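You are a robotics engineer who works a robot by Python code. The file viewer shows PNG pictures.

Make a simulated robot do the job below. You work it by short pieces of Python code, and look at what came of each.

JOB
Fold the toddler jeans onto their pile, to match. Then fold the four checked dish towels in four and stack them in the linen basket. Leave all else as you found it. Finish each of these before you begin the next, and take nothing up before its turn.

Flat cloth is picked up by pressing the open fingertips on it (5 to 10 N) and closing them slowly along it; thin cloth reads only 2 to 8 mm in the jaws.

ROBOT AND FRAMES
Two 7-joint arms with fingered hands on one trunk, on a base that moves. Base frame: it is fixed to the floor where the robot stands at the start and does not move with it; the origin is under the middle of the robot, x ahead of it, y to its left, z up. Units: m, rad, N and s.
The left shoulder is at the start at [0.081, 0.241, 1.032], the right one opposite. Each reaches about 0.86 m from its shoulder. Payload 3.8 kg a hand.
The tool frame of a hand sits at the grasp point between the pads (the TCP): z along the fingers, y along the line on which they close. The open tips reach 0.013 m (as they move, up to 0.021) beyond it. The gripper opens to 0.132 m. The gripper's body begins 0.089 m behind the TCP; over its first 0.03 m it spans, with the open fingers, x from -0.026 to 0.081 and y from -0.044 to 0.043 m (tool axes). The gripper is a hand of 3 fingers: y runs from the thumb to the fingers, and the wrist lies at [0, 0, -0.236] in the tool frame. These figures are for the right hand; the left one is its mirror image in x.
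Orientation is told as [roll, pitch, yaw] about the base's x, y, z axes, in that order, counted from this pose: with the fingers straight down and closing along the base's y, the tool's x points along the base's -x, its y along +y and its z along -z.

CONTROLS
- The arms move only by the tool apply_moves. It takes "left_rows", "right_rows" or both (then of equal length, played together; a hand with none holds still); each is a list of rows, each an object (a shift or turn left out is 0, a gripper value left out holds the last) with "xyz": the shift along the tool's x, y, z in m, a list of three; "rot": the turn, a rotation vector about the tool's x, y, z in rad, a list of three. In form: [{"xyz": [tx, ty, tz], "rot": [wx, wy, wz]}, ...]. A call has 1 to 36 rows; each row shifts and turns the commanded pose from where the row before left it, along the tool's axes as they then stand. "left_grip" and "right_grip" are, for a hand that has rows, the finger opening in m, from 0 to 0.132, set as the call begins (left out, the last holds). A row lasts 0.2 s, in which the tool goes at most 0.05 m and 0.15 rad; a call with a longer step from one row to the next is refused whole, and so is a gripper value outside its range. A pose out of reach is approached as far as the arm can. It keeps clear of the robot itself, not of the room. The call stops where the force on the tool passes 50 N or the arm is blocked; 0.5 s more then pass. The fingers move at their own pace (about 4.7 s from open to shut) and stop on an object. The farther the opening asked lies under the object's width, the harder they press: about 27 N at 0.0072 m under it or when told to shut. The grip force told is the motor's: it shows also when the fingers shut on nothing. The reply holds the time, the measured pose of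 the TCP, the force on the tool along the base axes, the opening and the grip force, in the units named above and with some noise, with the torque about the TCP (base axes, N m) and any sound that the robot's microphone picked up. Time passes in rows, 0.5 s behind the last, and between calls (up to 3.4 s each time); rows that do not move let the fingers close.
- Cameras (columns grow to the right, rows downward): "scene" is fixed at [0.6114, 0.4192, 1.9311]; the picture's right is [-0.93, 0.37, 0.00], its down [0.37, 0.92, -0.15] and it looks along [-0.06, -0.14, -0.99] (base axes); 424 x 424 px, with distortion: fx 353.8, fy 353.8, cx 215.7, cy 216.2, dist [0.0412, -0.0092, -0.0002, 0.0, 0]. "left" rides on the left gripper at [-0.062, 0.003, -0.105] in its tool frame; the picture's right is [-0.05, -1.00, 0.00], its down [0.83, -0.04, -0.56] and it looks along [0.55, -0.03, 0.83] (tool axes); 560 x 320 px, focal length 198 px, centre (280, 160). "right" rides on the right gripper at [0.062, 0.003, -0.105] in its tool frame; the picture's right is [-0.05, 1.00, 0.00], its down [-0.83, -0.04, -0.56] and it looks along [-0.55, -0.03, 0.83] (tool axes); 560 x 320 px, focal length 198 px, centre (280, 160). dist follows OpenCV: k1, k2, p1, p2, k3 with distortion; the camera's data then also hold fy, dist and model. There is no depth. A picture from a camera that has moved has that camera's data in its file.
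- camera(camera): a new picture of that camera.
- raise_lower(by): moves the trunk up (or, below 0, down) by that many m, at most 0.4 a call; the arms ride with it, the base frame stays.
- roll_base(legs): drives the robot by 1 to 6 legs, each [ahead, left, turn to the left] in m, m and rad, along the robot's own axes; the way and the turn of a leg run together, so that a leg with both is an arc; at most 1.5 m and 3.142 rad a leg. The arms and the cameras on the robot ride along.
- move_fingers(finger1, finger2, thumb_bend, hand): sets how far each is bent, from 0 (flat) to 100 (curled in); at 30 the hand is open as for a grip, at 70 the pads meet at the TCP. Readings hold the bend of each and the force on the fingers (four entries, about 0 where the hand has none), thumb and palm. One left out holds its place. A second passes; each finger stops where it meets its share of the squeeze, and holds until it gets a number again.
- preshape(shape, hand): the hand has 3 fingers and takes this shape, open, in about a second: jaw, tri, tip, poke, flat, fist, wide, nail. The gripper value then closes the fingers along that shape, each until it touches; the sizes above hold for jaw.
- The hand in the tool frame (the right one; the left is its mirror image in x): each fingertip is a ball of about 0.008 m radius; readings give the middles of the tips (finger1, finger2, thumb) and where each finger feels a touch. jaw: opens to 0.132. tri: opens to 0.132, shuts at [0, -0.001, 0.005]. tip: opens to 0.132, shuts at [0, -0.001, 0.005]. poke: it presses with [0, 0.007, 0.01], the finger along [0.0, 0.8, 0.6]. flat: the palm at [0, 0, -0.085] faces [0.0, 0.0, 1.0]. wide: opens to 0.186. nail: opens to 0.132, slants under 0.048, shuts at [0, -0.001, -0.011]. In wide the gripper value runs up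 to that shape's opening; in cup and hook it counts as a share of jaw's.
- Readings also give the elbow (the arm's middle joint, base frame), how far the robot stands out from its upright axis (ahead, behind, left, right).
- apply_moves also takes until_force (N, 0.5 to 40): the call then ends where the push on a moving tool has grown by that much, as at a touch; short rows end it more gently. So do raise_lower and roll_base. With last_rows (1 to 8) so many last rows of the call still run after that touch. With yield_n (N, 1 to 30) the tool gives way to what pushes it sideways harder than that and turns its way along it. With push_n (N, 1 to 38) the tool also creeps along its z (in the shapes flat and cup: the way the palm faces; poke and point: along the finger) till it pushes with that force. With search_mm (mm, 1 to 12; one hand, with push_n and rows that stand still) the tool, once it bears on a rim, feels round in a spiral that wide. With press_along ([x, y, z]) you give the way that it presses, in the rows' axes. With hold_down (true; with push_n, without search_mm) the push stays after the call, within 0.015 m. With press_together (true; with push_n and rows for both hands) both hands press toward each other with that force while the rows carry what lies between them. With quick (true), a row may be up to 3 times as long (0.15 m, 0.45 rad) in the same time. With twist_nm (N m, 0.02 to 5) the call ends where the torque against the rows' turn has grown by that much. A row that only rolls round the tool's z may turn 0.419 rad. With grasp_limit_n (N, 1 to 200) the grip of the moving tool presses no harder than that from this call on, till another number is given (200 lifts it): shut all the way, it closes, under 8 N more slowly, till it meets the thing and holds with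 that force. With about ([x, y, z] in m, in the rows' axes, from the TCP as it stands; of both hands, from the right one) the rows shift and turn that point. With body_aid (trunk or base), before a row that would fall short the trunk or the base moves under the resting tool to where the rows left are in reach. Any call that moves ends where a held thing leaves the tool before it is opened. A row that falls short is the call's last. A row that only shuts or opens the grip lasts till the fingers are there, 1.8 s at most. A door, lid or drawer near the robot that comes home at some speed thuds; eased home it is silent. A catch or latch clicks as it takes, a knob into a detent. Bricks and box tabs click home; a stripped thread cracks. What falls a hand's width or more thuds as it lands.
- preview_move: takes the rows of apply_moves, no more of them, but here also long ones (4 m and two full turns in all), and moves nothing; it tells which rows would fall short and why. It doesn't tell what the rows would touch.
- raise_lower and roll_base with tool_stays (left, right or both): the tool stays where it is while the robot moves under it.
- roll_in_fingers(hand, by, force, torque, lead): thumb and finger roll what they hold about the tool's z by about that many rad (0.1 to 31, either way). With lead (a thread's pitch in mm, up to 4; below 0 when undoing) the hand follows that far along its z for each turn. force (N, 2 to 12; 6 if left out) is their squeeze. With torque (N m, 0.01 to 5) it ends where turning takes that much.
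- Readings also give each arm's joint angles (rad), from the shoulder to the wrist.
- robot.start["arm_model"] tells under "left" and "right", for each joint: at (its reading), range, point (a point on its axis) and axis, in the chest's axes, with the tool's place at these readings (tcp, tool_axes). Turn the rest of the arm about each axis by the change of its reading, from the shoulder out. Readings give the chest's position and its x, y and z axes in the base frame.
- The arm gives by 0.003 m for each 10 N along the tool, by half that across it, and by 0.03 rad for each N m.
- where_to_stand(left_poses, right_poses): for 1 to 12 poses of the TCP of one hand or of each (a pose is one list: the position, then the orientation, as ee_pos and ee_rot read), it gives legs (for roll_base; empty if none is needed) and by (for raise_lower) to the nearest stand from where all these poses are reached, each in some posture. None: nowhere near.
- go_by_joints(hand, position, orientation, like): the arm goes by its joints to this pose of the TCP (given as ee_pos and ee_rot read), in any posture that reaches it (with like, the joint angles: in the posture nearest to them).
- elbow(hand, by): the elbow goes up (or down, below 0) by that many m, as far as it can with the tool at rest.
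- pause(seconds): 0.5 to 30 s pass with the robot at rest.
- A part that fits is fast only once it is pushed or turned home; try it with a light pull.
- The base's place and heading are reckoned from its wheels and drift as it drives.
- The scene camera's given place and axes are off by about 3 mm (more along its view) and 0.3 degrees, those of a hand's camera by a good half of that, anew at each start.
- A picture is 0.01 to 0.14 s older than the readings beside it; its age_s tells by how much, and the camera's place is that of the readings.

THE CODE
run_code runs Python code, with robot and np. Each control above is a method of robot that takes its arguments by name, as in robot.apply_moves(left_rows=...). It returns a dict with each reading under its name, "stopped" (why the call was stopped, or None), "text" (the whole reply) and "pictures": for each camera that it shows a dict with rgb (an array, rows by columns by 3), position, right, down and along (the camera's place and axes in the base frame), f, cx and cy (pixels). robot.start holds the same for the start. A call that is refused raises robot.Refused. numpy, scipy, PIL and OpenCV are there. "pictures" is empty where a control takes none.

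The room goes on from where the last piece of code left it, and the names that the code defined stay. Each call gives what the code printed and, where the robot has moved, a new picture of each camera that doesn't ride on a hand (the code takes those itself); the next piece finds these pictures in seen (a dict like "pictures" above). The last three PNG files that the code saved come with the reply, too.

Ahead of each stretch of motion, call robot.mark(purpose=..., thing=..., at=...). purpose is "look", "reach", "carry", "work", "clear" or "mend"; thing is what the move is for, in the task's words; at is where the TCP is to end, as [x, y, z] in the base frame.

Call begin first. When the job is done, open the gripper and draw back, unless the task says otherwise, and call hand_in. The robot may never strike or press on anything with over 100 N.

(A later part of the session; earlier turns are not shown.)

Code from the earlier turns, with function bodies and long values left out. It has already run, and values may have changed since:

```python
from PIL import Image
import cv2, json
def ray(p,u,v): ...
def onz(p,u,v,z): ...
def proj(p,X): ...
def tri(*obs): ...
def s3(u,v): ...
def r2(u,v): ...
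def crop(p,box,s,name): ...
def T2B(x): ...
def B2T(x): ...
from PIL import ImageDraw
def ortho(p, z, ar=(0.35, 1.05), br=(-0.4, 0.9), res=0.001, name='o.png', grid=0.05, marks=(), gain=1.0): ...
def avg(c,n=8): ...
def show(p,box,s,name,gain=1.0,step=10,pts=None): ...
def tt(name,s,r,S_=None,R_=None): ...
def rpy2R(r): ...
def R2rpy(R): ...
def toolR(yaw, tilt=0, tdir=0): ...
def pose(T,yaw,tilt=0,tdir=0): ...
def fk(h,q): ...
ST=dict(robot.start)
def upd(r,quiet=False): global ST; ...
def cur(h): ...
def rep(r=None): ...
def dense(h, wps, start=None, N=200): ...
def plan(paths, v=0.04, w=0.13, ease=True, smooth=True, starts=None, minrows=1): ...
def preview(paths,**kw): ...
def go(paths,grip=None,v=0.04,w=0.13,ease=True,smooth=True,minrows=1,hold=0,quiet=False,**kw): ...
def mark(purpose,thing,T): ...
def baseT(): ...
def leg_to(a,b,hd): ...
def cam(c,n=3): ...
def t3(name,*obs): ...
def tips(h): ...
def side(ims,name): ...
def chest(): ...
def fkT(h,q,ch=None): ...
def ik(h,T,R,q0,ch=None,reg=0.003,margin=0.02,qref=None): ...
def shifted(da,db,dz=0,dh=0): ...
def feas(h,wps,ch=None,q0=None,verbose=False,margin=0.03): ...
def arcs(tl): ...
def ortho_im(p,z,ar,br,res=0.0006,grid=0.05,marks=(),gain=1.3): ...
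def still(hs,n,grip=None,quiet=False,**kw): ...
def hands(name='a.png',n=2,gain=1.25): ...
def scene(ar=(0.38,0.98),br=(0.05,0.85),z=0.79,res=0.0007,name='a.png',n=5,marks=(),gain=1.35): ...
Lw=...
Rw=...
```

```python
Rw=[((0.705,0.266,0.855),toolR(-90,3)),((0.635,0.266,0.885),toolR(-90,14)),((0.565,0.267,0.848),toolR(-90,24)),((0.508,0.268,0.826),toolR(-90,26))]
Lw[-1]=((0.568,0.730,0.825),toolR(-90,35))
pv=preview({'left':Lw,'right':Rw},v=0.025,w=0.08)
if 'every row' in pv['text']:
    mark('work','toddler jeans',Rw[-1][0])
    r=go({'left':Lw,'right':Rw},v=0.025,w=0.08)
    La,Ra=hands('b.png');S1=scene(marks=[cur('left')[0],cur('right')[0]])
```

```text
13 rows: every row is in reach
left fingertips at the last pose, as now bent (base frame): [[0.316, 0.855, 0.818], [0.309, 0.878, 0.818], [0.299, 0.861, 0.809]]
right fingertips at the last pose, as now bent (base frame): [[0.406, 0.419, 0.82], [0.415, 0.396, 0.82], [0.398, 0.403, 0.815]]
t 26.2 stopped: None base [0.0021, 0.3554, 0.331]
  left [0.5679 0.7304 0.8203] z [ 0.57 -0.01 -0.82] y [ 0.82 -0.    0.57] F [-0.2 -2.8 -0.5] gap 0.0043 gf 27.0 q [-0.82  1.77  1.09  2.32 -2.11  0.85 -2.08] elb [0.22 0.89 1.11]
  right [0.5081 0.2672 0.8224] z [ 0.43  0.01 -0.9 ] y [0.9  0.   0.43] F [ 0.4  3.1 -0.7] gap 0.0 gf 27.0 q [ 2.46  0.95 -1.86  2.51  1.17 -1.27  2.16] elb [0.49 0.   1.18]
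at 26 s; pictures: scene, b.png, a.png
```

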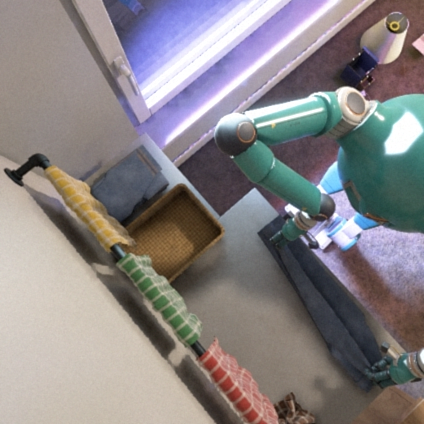

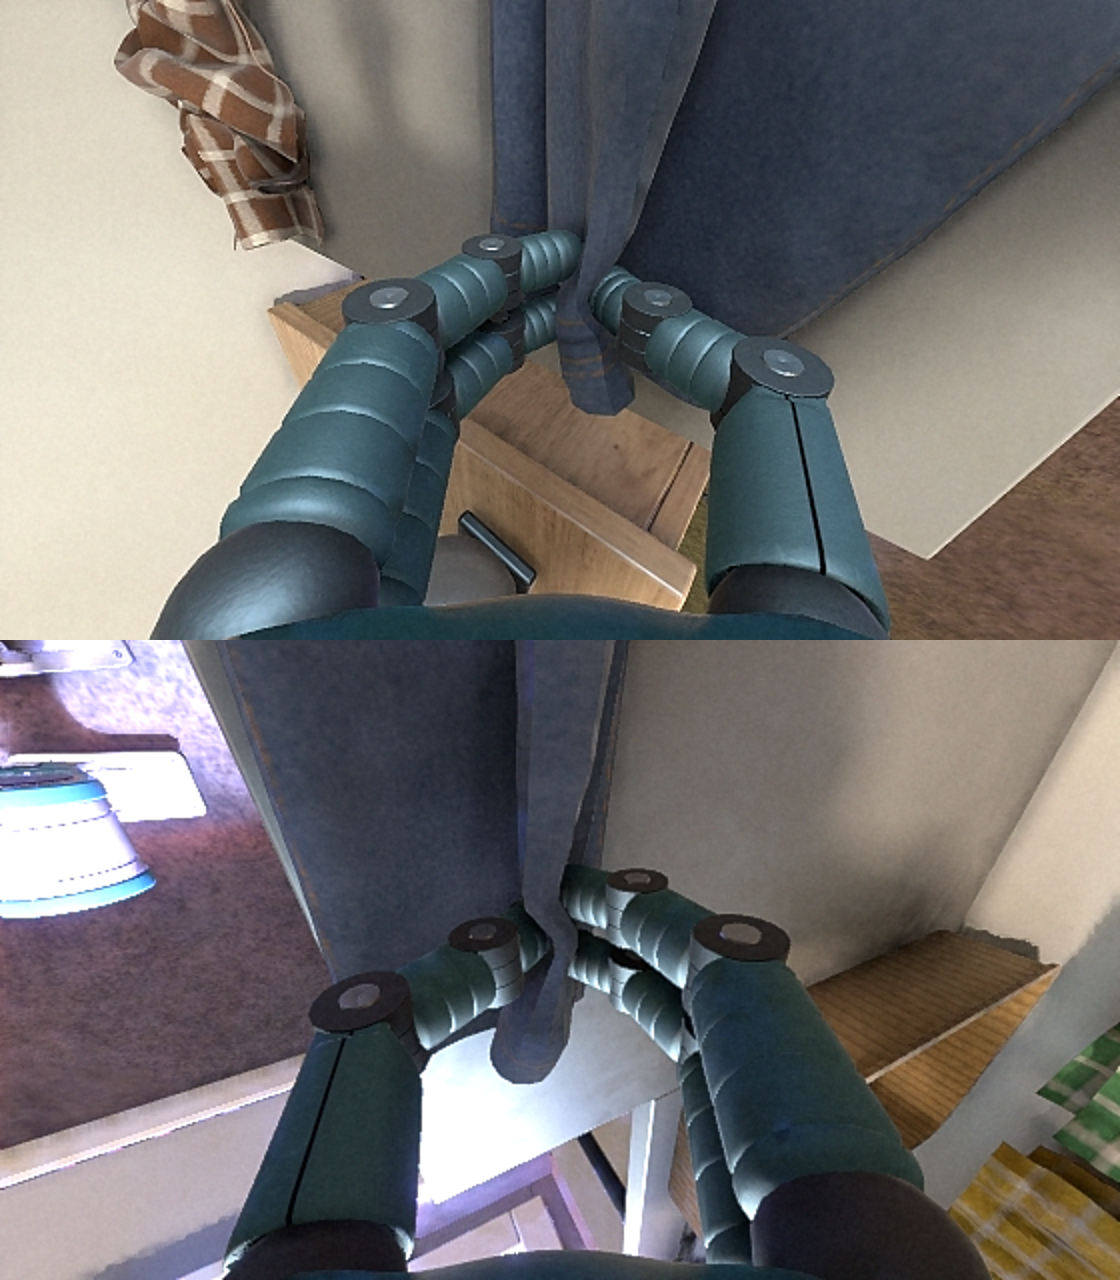

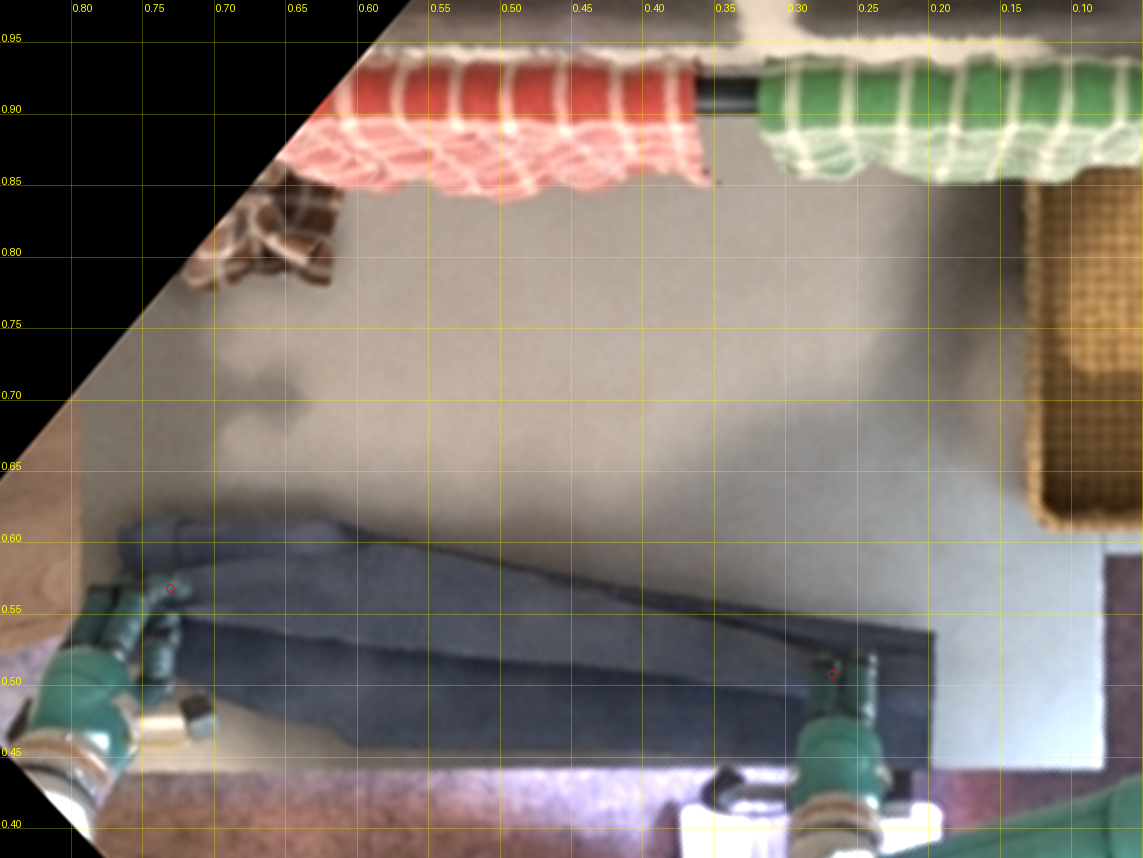

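```python
mark('clear','toddler jeans',cur('right')[0])
r=still(['left','right'],8,grip={'left':0.05,'right':0.05})
La,Ra=hands('b.png',gain=1.5);S1=scene(ar=(0.38,0.72),res=0.0006,gain=1.8,marks=list(tips('left'))+list(tips('right')))
```

```text
t 28.8 stopped: None base [0.0021, 0.3554, 0.331]
  left [0.5684 0.732  0.8207] z [ 0.57 -0.   -0.82] y [ 0.82 -0.    0.57] F [ 0.   0.1 -0.3] gap 0.0508 gf 0.1 q [-0.82  1.77  1.09  2.32 -2.11  0.85 -2.08] elb [0.22 0.89 1.11]
  right [0.5081 0.2671 0.8224] z [ 0.44 -0.   -0.9 ] y [0.9  0.   0.44] F [-0.4 -0.2 -0.1] gap 0.051 gf 0.1 q [ 2.46  0.94 -1.86  2.51  1.17 -1.28  2.16] elb [0.49 0.   1.18]
at 29 s; pictures: scene, b.png, a.png
```

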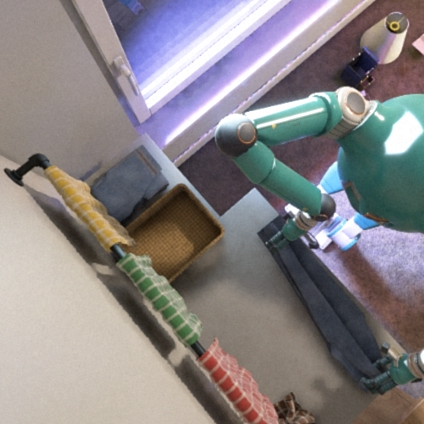

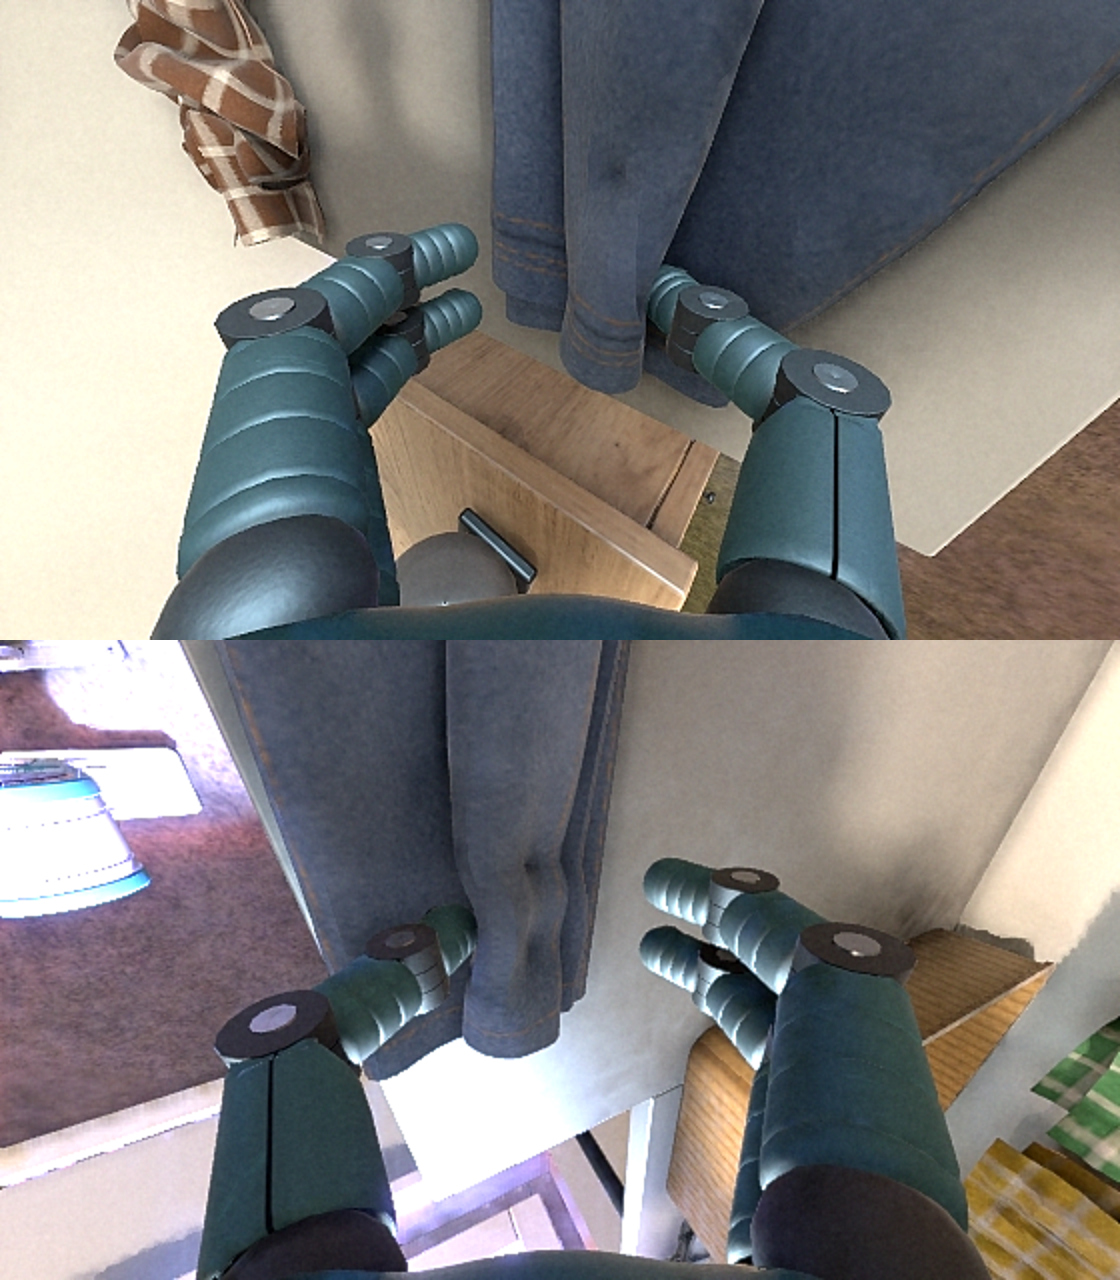

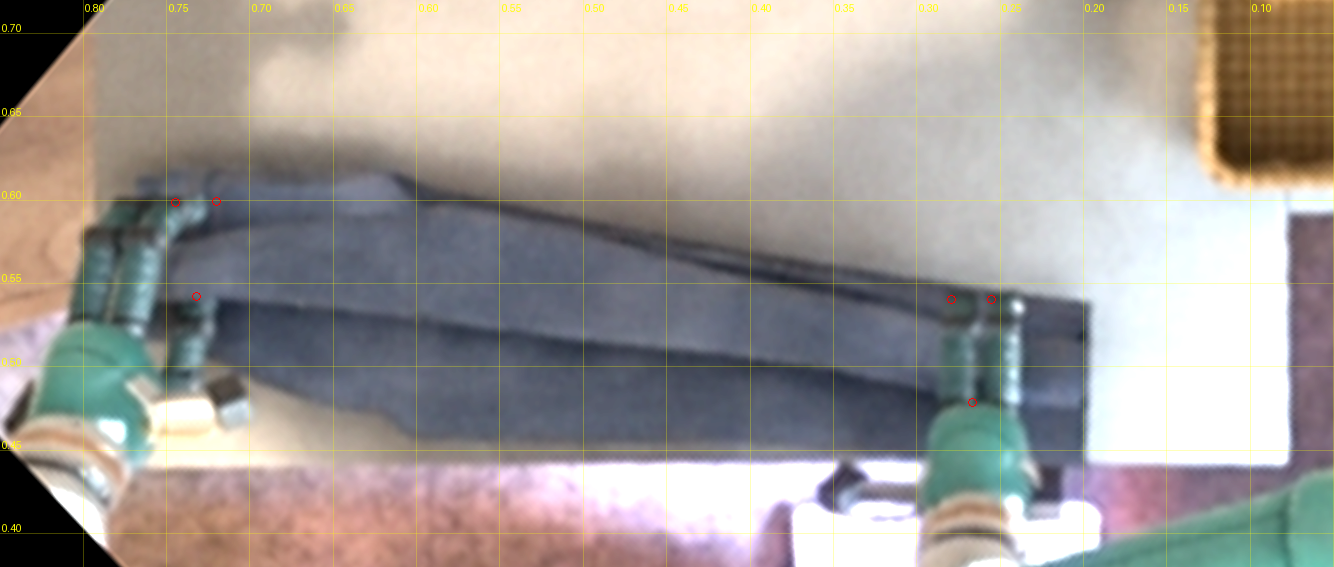

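```python
def plane_im(p,axis,val,r1,r2,res=0.0003,grid=0.01,marks=(),gain=1.5):
    # axis 'b': horizontal = a (increasing right), vertical = z ; axis 'a': horizontal = b (decreasing right)
    Zs=np.arange(r2[1],r2[0],-res);H=np.arange(r1[0],r1[1],res) if axis=='b' else np.arange(r1[1],r1[0],-res)
    hh,zz=np.meshgrid(H,Zs);vv=np.full(hh.size,val)
    X=T2B(np.stack([hh.ravel(),vv,zz.ravel()] if axis=='b' else [vv,hh.ravel(),zz.ravel()],-1))
    uv=proj(p,X);uv[((X-np.array(p['position']))@np.array(p['along']))<0.01]=-100;uv=uv.reshape(hh.shape+(2,)).astype(np.float32)
    im=np.clip(cv2.remap(p['rgb'],uv[...,0],uv[...,1],cv2.INTER_CUBIC)*float(gain),0,255).astype(np.uint8)
    I=Image.fromarray(im);D=ImageDraw.Draw(I,'RGBA')
    fx=lambda h:((h-r1[0]) if axis=='b' else (r1[1]-h))/res
    for z in np.arange(np.ceil(r2[0]/grid)*grid,r2[1],grid):
        y=(r2[1]-z)/res;D.line([(0,y),(I.width,y)],fill=(255,255,0,50));D.text((2,y-11),f'{z:.2f}',fill=(255,255,0,255))
    for h in np.arange(np.ceil(r1[0]/grid)*grid,r1[1],grid):
        x=fx(h);D.line([(x,0),(x,I.height)],fill=(255,255,0,50));D.text((x+2,2),f'{h:.2f}',fill=(255,255,0,255))
    for m in marks:
        x=fx(m[0] if axis=='b' else m[1]);y=(r2[1]-m[2])/res;r_=0.008/res;D.ellipse([x-r_,y-r_,x+r_,y+r_],outline=(255,0,0,255))
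    return I
def stack(ims,name):
    W=max(i.width for i in ims);H=sum(i.height for i in ims);I=Image.new('RGB',(W,H));y=0
    for i in ims: I.paste(i,(0,y));y+=i.height
    I.save(name)
La=cam('left',5);Ra=cam('right',5)
stack([plane_im(La,'b',0.768,(0.44,0.66),(0.76,0.87),0.0002,marks=tips('left'),gain=1.9),plane_im(Ra,'b',0.197,(0.40,0.62),(0.76,0.87),0.0002,marks=tips('right'),gain=1.9)],'a.png')
print(tips('left'),tips('right'))
show(La,(200,0,420,220),5,'b.png',2.0);show(Ra,(140,0,360,230),5,'c.png',2.0)
```

```text
[[0.599  0.72   0.835 ]
 [0.5985 0.7445 0.8354]
 [0.5422 0.7319 0.7978]] [[0.5404 0.2789 0.8314]
 [0.54   0.2549 0.8323]
 [0.4785 0.2665 0.8039]]
at 29 s; pictures: a.png, b.png, c.png
```

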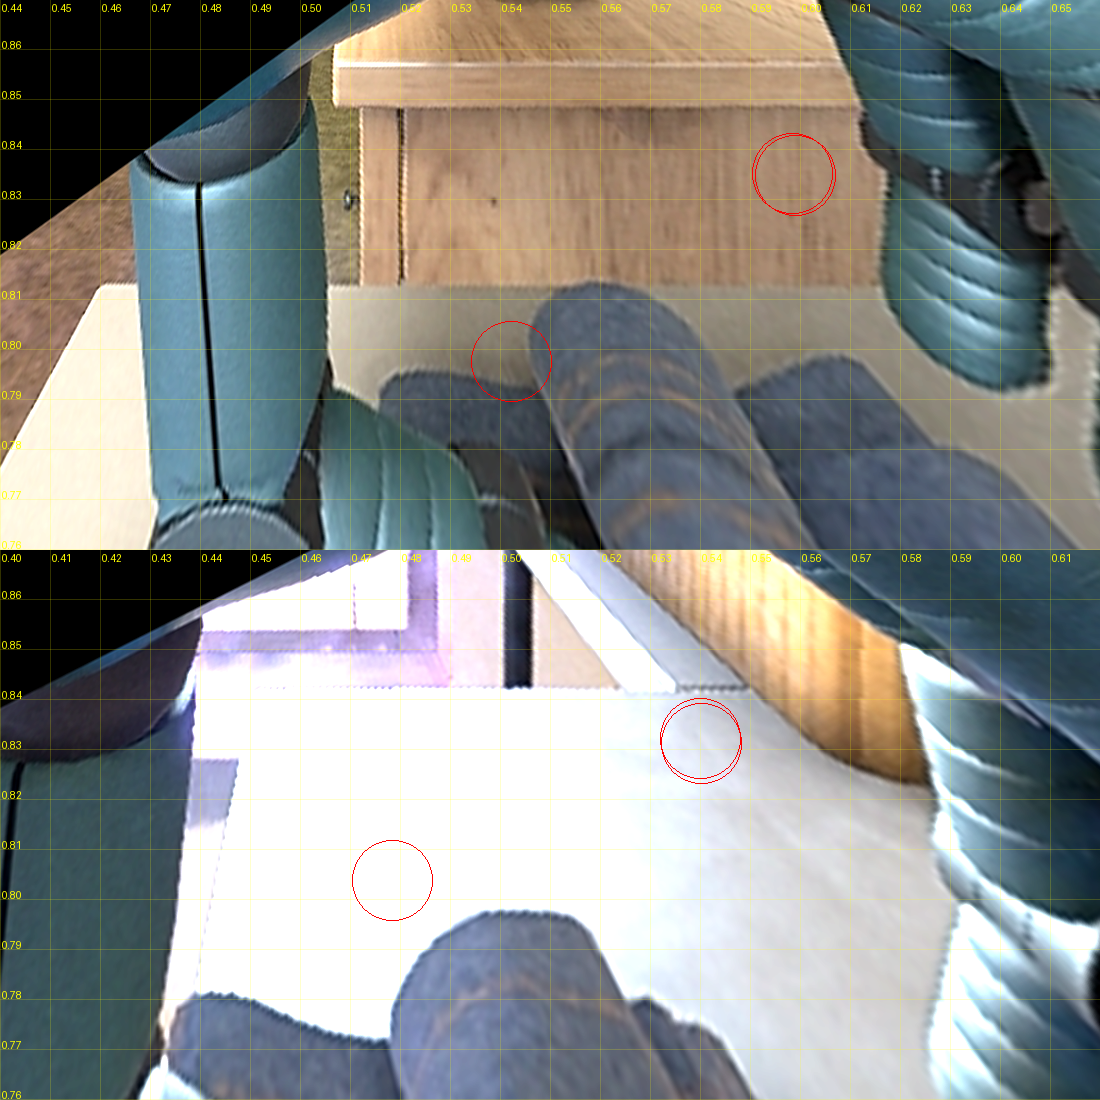

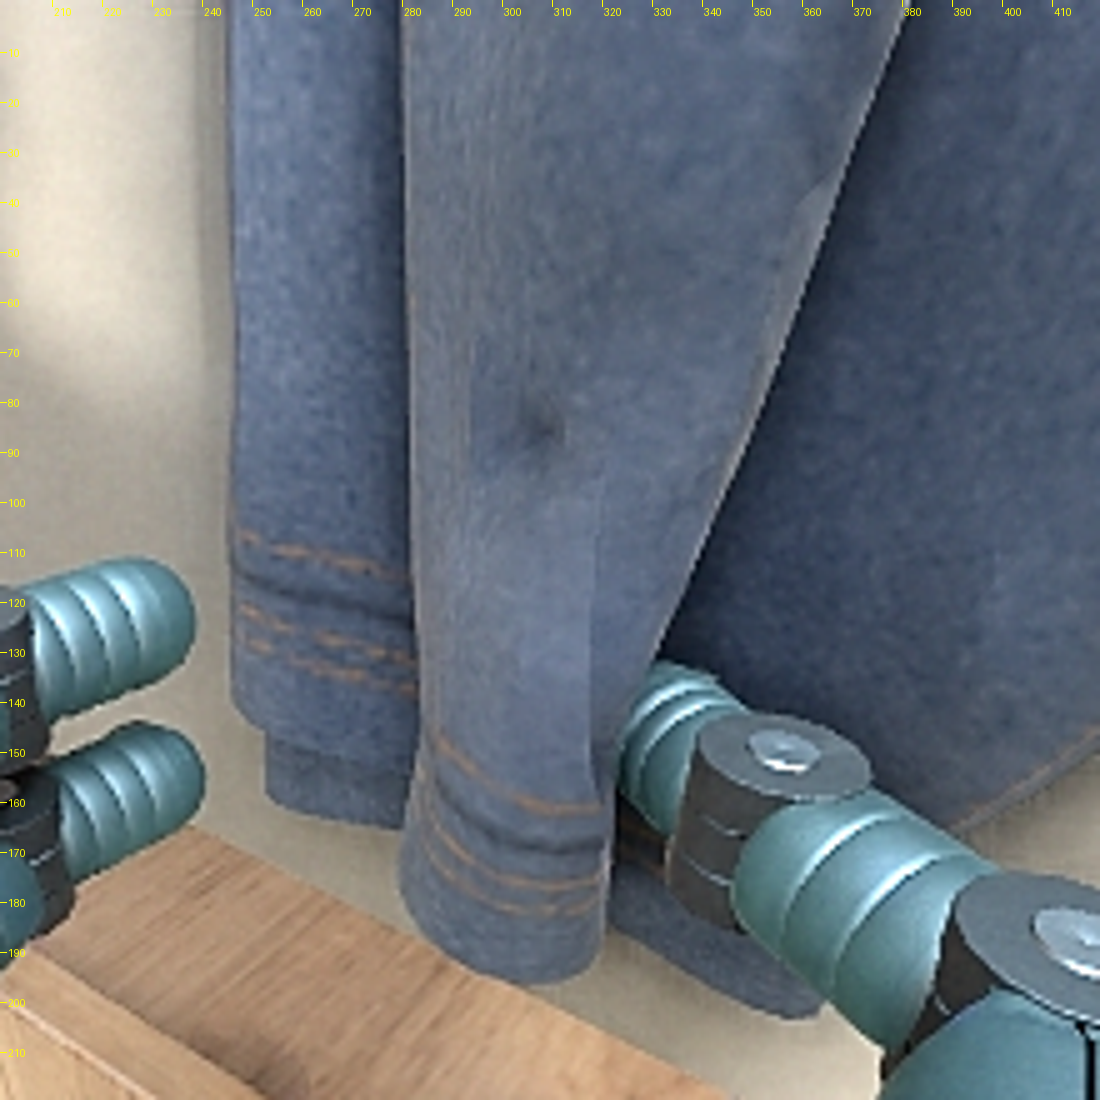

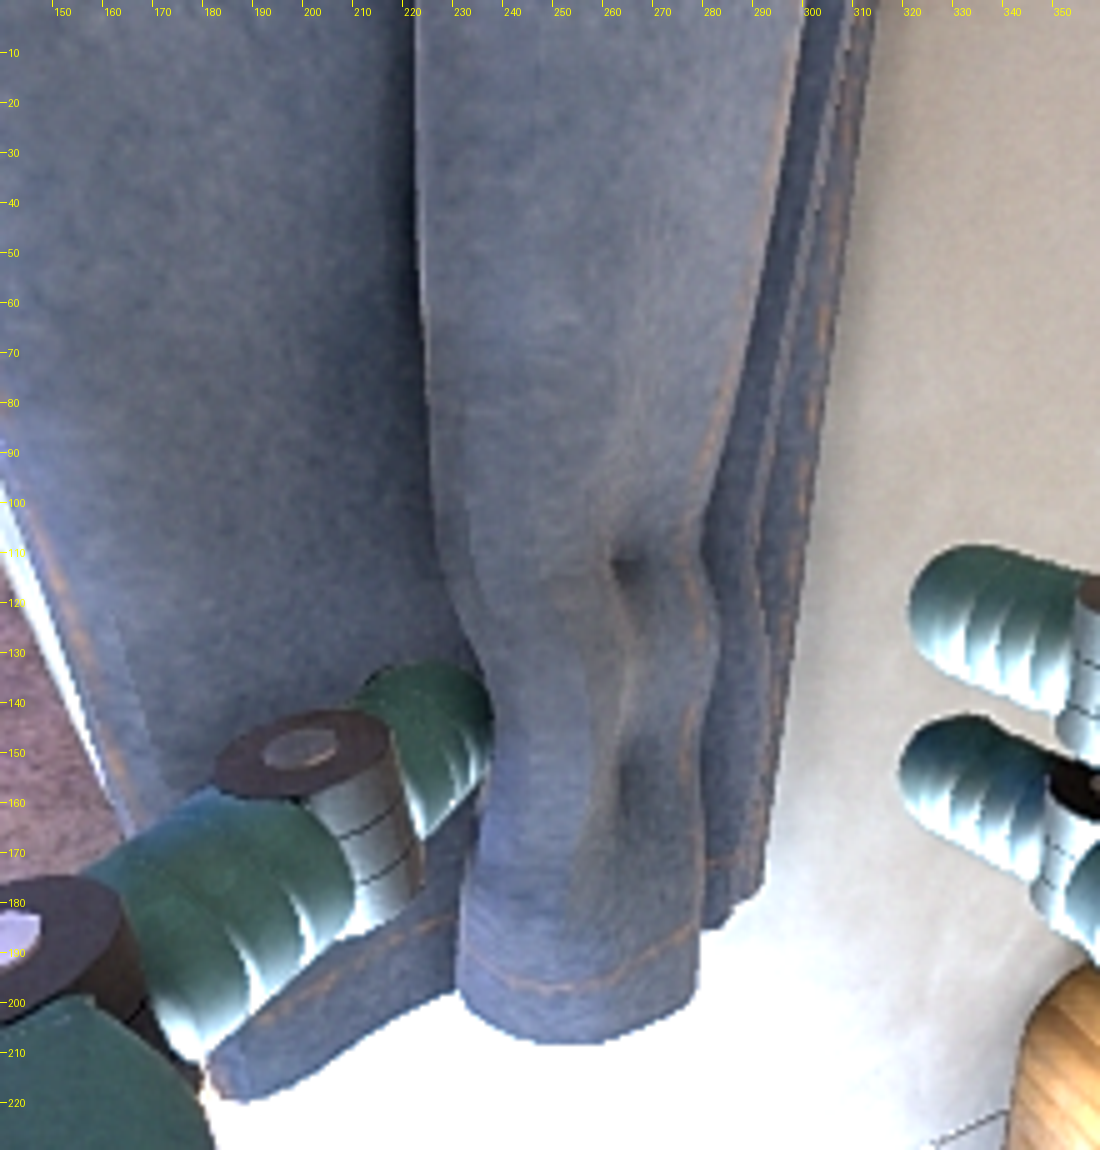

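```python
mark('clear','toddler jeans',(0.505,0.29,0.85))
Lw=[((0.552,0.728,0.835),toolR(-90,24)),((0.56,0.665,0.855),toolR(-90,0))]
Rw=[((0.494,0.268,0.835),toolR(-90,16)),((0.51,0.30,0.852),toolR(-90,0))]
pv=preview({'left':Lw,'right':Rw},v=0.025,w=0.1)
if 'every row' in pv['text']:
    r=go({'left':Lw,'right':Rw},v=0.025,w=0.1,grip={'left':0.06,'right':0.06})
    La,Ra=hands('b.png',gain=1.5);S1=scene(ar=(0.38,0.72),res=0.0006,gain=1.8,marks=list(tips('left'))+list(tips('right')))
```

```text
8 rows: every row is in reach
left fingertips at the last pose, as now bent (base frame): [[0.358, 0.798, 0.85], [0.351, 0.821, 0.85], [0.291, 0.788, 0.851]]
right fingertips at the last pose, as now bent (base frame): [[0.423, 0.459, 0.846], [0.431, 0.437, 0.847], [0.363, 0.426, 0.848]]
t 30.8 stopped: None base [0.0021, 0.3554, 0.331]
  left [0.5601 0.6643 0.8558] z [ 0.  0. -1.] y [1. 0. 0.] F [-0.1  0.1  0. ] gap 0.0599 gf 0.0 q [-0.71  2.2   1.23  1.93 -1.28  1.35 -2.35] elb [0.34 0.83 1.15]
  right [0.5103 0.2994 0.8517] z [-0.  0. -1.] y [ 1. -0. -0.] F [0.2 0.  0.1] gap 0.0593 gf 0.2 q [ 2.44  0.95 -1.73  2.11  1.86 -1.21  1.58] elb [0.49 0.   1.18]
at 31 s; pictures: scene, b.png, a.png
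```

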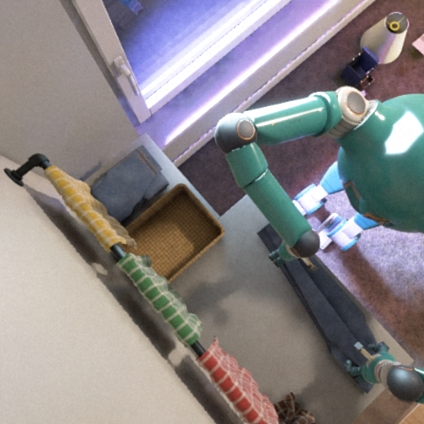

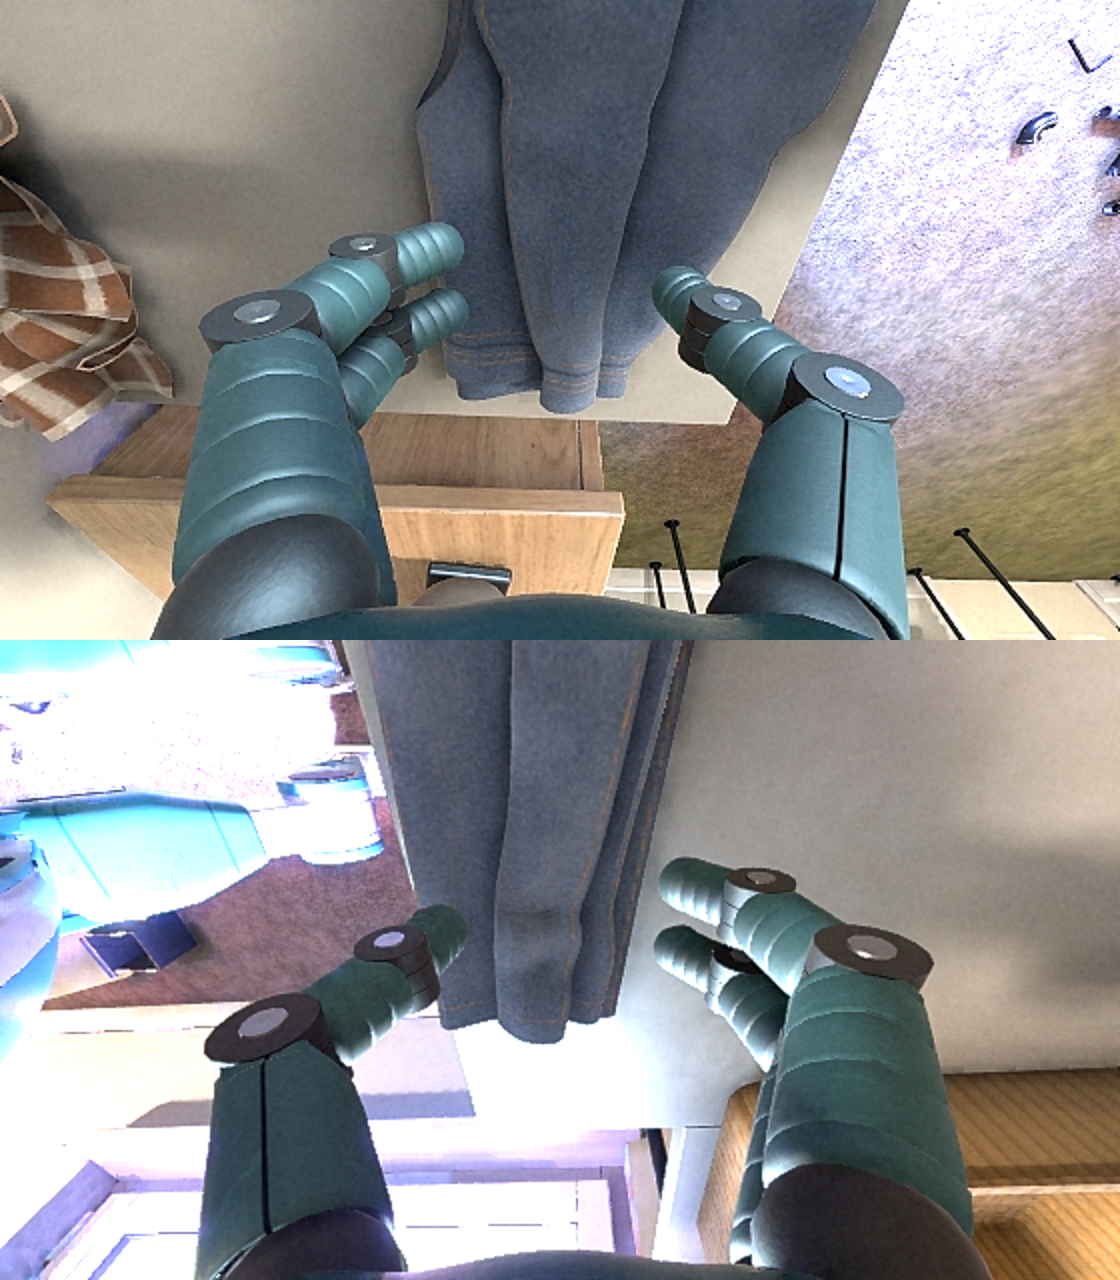

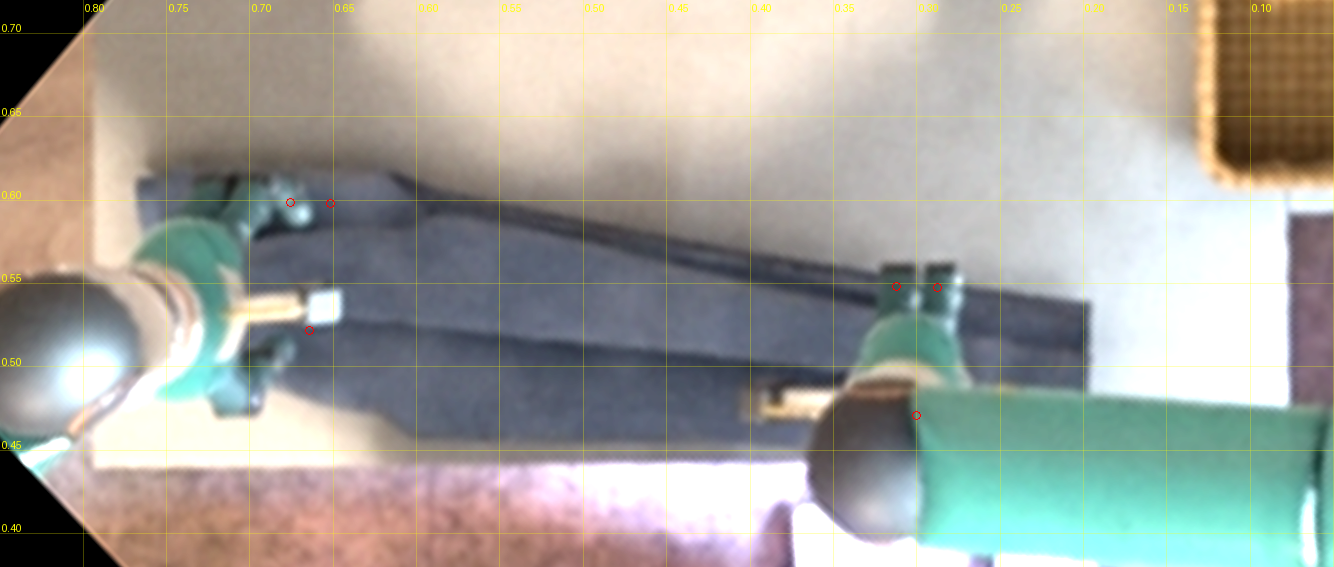

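```python
L4=cam('left',5);R4=cam('right',5)
side([ortho_im(L4,0.802,(0.42,0.66),(0.55,0.80),res=0.0004,grid=0.02,marks=tips('left'),gain=1.9),ortho_im(R4,0.802,(0.42,0.66),(0.17,0.42),res=0.0004,grid=0.02,marks=tips('right'),gain=1.9)],'a.png')
```

```text
at 31 s; pictures: a.png
```

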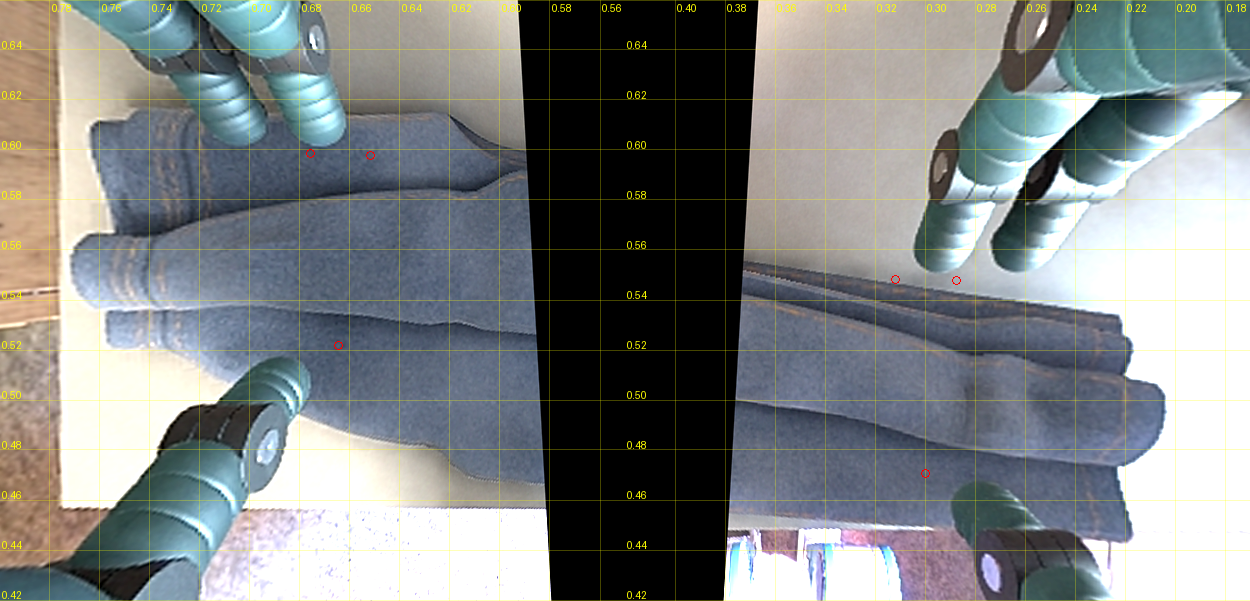

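```python
mark('mend','toddler jeans',(0.51,0.258,0.835))
Lw=[((0.578,0.618,0.836),toolR(-90,-20))];Rw=[((0.511,0.258,0.836),toolR(-90,-20))]
pv=preview({'left':Lw+[((0.578,0.618,0.81),None)],'right':Rw+[((0.511,0.258,0.81),None)]},v=0.025,w=0.1)
if 'every row' in pv['text']:
    r=go({'left':Lw,'right':Rw},v=0.02,w=0.07,grip={'left':0.024,'right':0.024})
    L5,R5=hands('b.png',n=5,gain=1.6);print(tips('left'),tips('right'))
def sweep(ps,ar,br,zs,res=0.001,win=11):
    gs=[];best=None;cost=[]
    for z in zs:
        ims=[]
        for p in ps:
            q=dict(p);q['rgb']=p['rgb'];im=ortho(q,z,ar,br,res,None,0).astype(np.float32).mean(-1)
            im=im-cv2.GaussianBlur(im,(0,0),4);ims.append(im)
        a,b=ims[:2];f=lambda x:cv2.GaussianBlur(x,(0,0),win/3)
        cost.append(f(a*b)/np.sqrt(f(a*a)*f(b*b)+1e-3))
    cost=np.array(cost);return np.array(zs)[cost.argmax(0)],cost.max(0)
import matplotlib; matplotlib.use('Agg'); import matplotlib.pyplot as plt
fig,ax=plt.subplots(2,2,figsize=(13,11))
for k,(ps,ar,br) in enumerate([((L4,L5),(0.45,0.65),(0.57,0.79)),((R4,R5),(0.42,0.58),(0.18,0.36))]):
    H,Cc=sweep(ps,ar,br,np.arange(0.77,0.825,0.001),res=0.0006,win=17)
    ax[0,k].imshow(np.clip(ortho(ps[1],0.80,ar,br,0.0006,None,0)*1.8,0,255).astype(np.uint8),extent=(br[1],br[0],ar[0],ar[1]))
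    m=ax[1,k].imshow(np.where(Cc>0.45,H,np.nan),extent=(br[1],br[0],ar[0],ar[1]),cmap='turbo');plt.colorbar(m,ax=ax[1,k])
plt.tight_layout();plt.savefig('a.png');plt.close()
```

```text
7 rows: every row is in reach
left fingertips at the last pose, as now bent (base frame): [[0.391, 0.761, 0.792], [0.383, 0.783, 0.792], [0.319, 0.749, 0.819]]
right fingertips at the last pose, as now bent (base frame): [[0.438, 0.421, 0.792], [0.446, 0.398, 0.793], [0.374, 0.386, 0.82]]
t 32.6 stopped: None base [0.0021, 0.3554, 0.331]
  left [0.5769 0.6186 0.8355] z [-0.34  0.   -0.94] y [ 0.94  0.   -0.34] F [ 0.1 -0.   0.1] gap 0.0218 gf 0.0 q [-0.86  2.54  1.25  1.5  -1.    1.54 -2.5 ] elb [0.42 0.76 1.14]
  right [0.5114 0.2584 0.8366] z [-0.34 -0.   -0.94] y [ 0.94 -0.   -0.34] F [ 0.1 -0.1  0.5] gap 0.0237 gf 0.0 q [ 2.3   1.   -1.73  1.89  2.14 -1.36  1.21] elb [ 0.49 -0.02  1.15]
[[0.5933 0.6068 0.8242]
 [0.5936 0.6307 0.8232]
 [0.5558 0.6184 0.8391]] [[0.5282 0.2699 0.825 ]
 [0.5281 0.2462 0.8251]
 [0.4906 0.2585 0.8403]]
Traceback (most recent call last):
  File "code29", line 18, in <module>
    import matplotlib; matplotlib.use('Agg'); import matplotlib.pyplot as plt
    ^^^^^^^^^^^^^^^^^
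ModuleNotFoundError: No module named 'matplotlib'
at 33 s; pictures: scene, b.png
```

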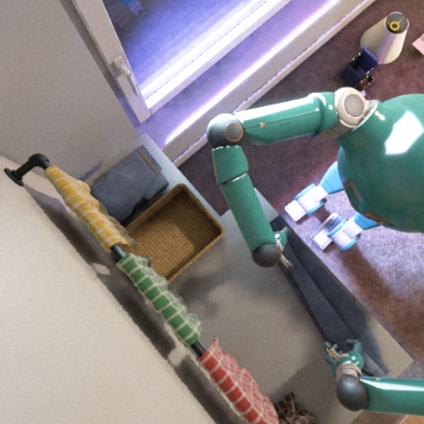

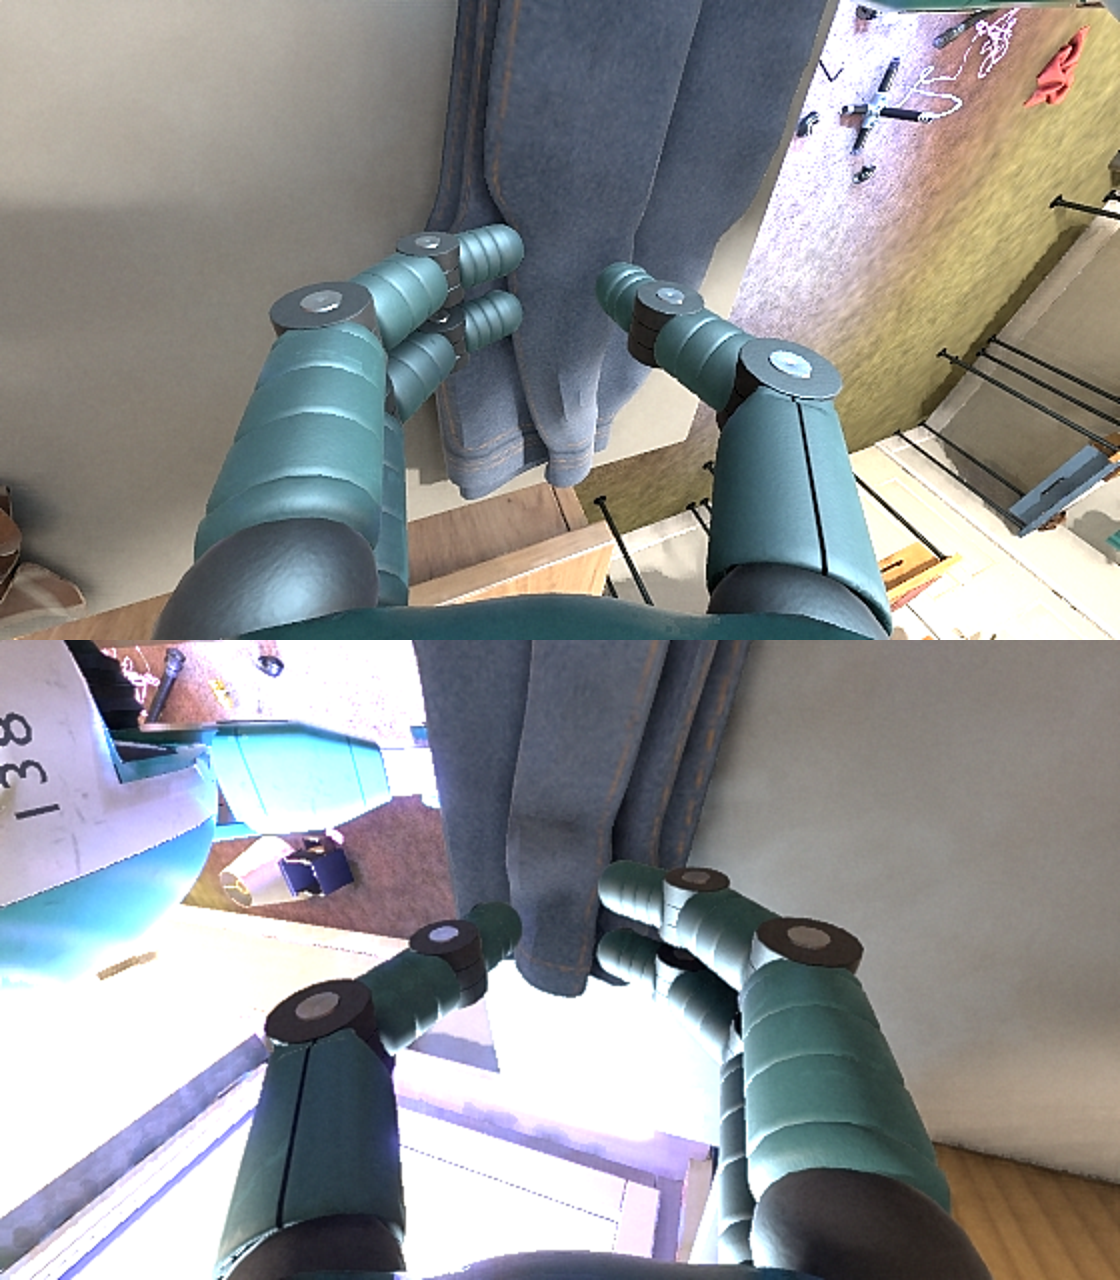

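```python
def hmap(ps,ar,br,zs,res=0.0005,win=21,thr=0.4,step=0.01,gain=1.8,marks=()):
    H,Cc=sweep(ps,ar,br,zs,res,win)
    col=cv2.applyColorMap(((H-zs[0])/(zs[-1]-zs[0])*255).astype(np.uint8),cv2.COLORMAP_TURBO)[...,::-1].copy();col[Cc<thr]=0
    I=Image.fromarray(col);D=ImageDraw.Draw(I)
    n=int(round(step/res*1.5))
    for y in range(n//2,H.shape[0],n):
        for x in range(n//2,H.shape[1],n):
            if Cc[y,x]>thr: D.text((x-9,y-5),f'{H[y,x]*1000:.0f}',fill=(255,255,255))
    J=ortho_im(ps[1],float(np.median(H[Cc>thr])),ar,br,res,grid=0.02,gain=gain,marks=marks)
    K=Image.new('RGB',(I.width*2,I.height));K.paste(J,(0,0));K.paste(I,(I.width,0));return K
zs=np.arange(0.77,0.825,0.001)
stack([hmap((L4,L5),(0.46,0.64),(0.55,0.79),zs,res=0.0004,marks=tips('left')),hmap((R4,R5),(0.42,0.58),(0.18,0.38),zs,res=0.0004,marks=tips('right'))],'a.png')
```

```text
at 33 s; pictures: a.png
```

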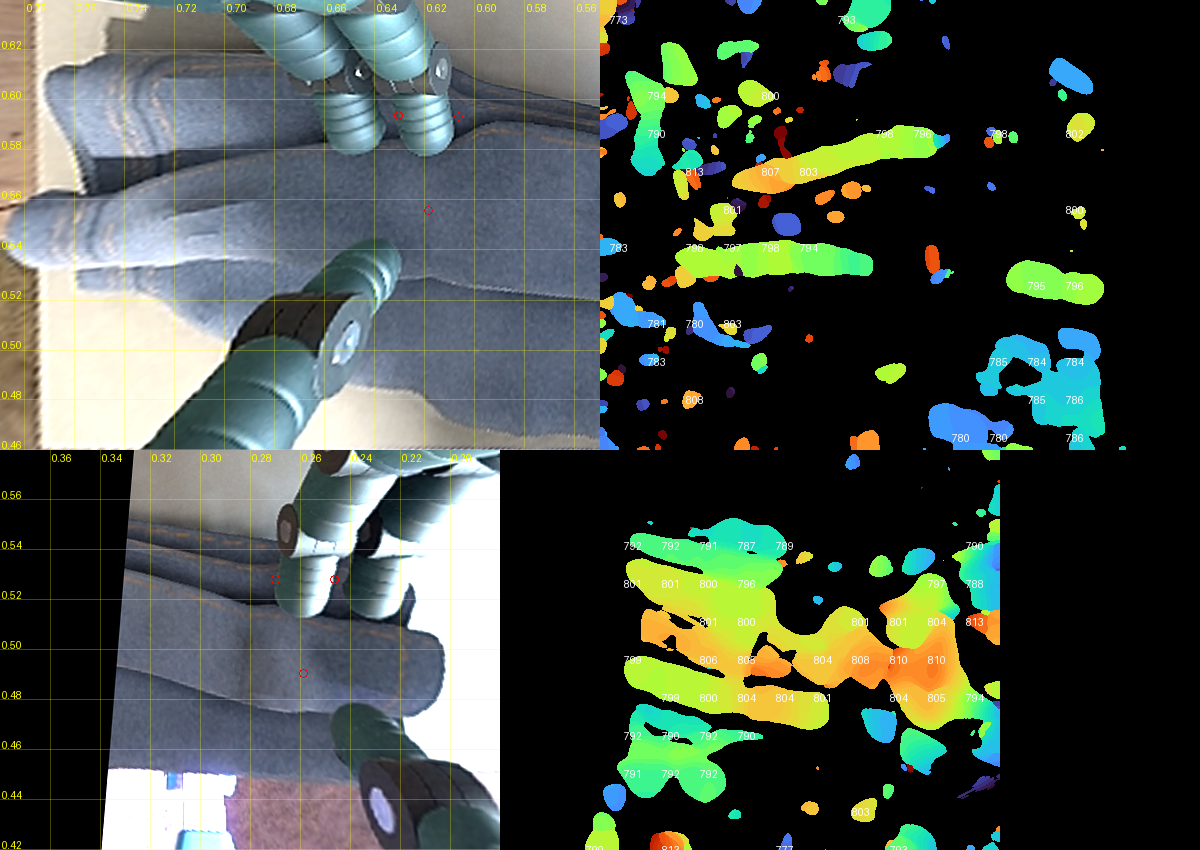

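```python
mark('mend','toddler jeans',(0.508,0.258,0.81))
r=go({'left':[((0.580,0.618,0.809),toolR(-90,-20))],'right':[((0.509,0.258,0.8095),toolR(-90,-20))]},v=0.012)
def zoom(name='a.png',box=(190,70,370,210),s=5,gain=1.7,n=3,hs=('left','right')):
    ims=[];ps=[]
    for h in hs:
        p=cam(h,n);ps.append(p)
        im=Image.fromarray(np.clip(p['rgb']*float(gain),0,255).astype(np.uint8)).crop(box);ims.append(im.resize((im.width*s,im.height*s),Image.BICUBIC))
    stack(ims,name);return ps
_=zoom();print(tips('left'),tips('right'))
```

```text
t 33.9 stopped: None base [0.0021, 0.3554, 0.331]
  left [0.5805 0.6181 0.8095] z [-0.34  0.   -0.94] y [ 0.94  0.   -0.34] F [-0.1  0.   0. ] gap 0.0225 gf 0.0 q [-0.95  2.56  1.31  1.48 -1.05  1.52 -2.5 ] elb [0.43 0.76 1.12]
  right [0.5087 0.2578 0.8093] z [-0.35  0.   -0.94] y [ 0.94  0.   -0.35] F [-0.  -0.3  0. ] gap 0.0238 gf 0.0 q [ 2.25  0.99 -1.75  1.89  2.1  -1.32  1.21] elb [ 0.5  -0.02  1.13]
[[0.597  0.6063 0.7982]
 [0.5973 0.6302 0.7972]
 [0.5595 0.6179 0.8131]] [[0.5254 0.2693 0.7976]
 [0.5253 0.2456 0.7977]
 [0.4878 0.2579 0.8132]]
at 34 s; pictures: scene, a.png
```

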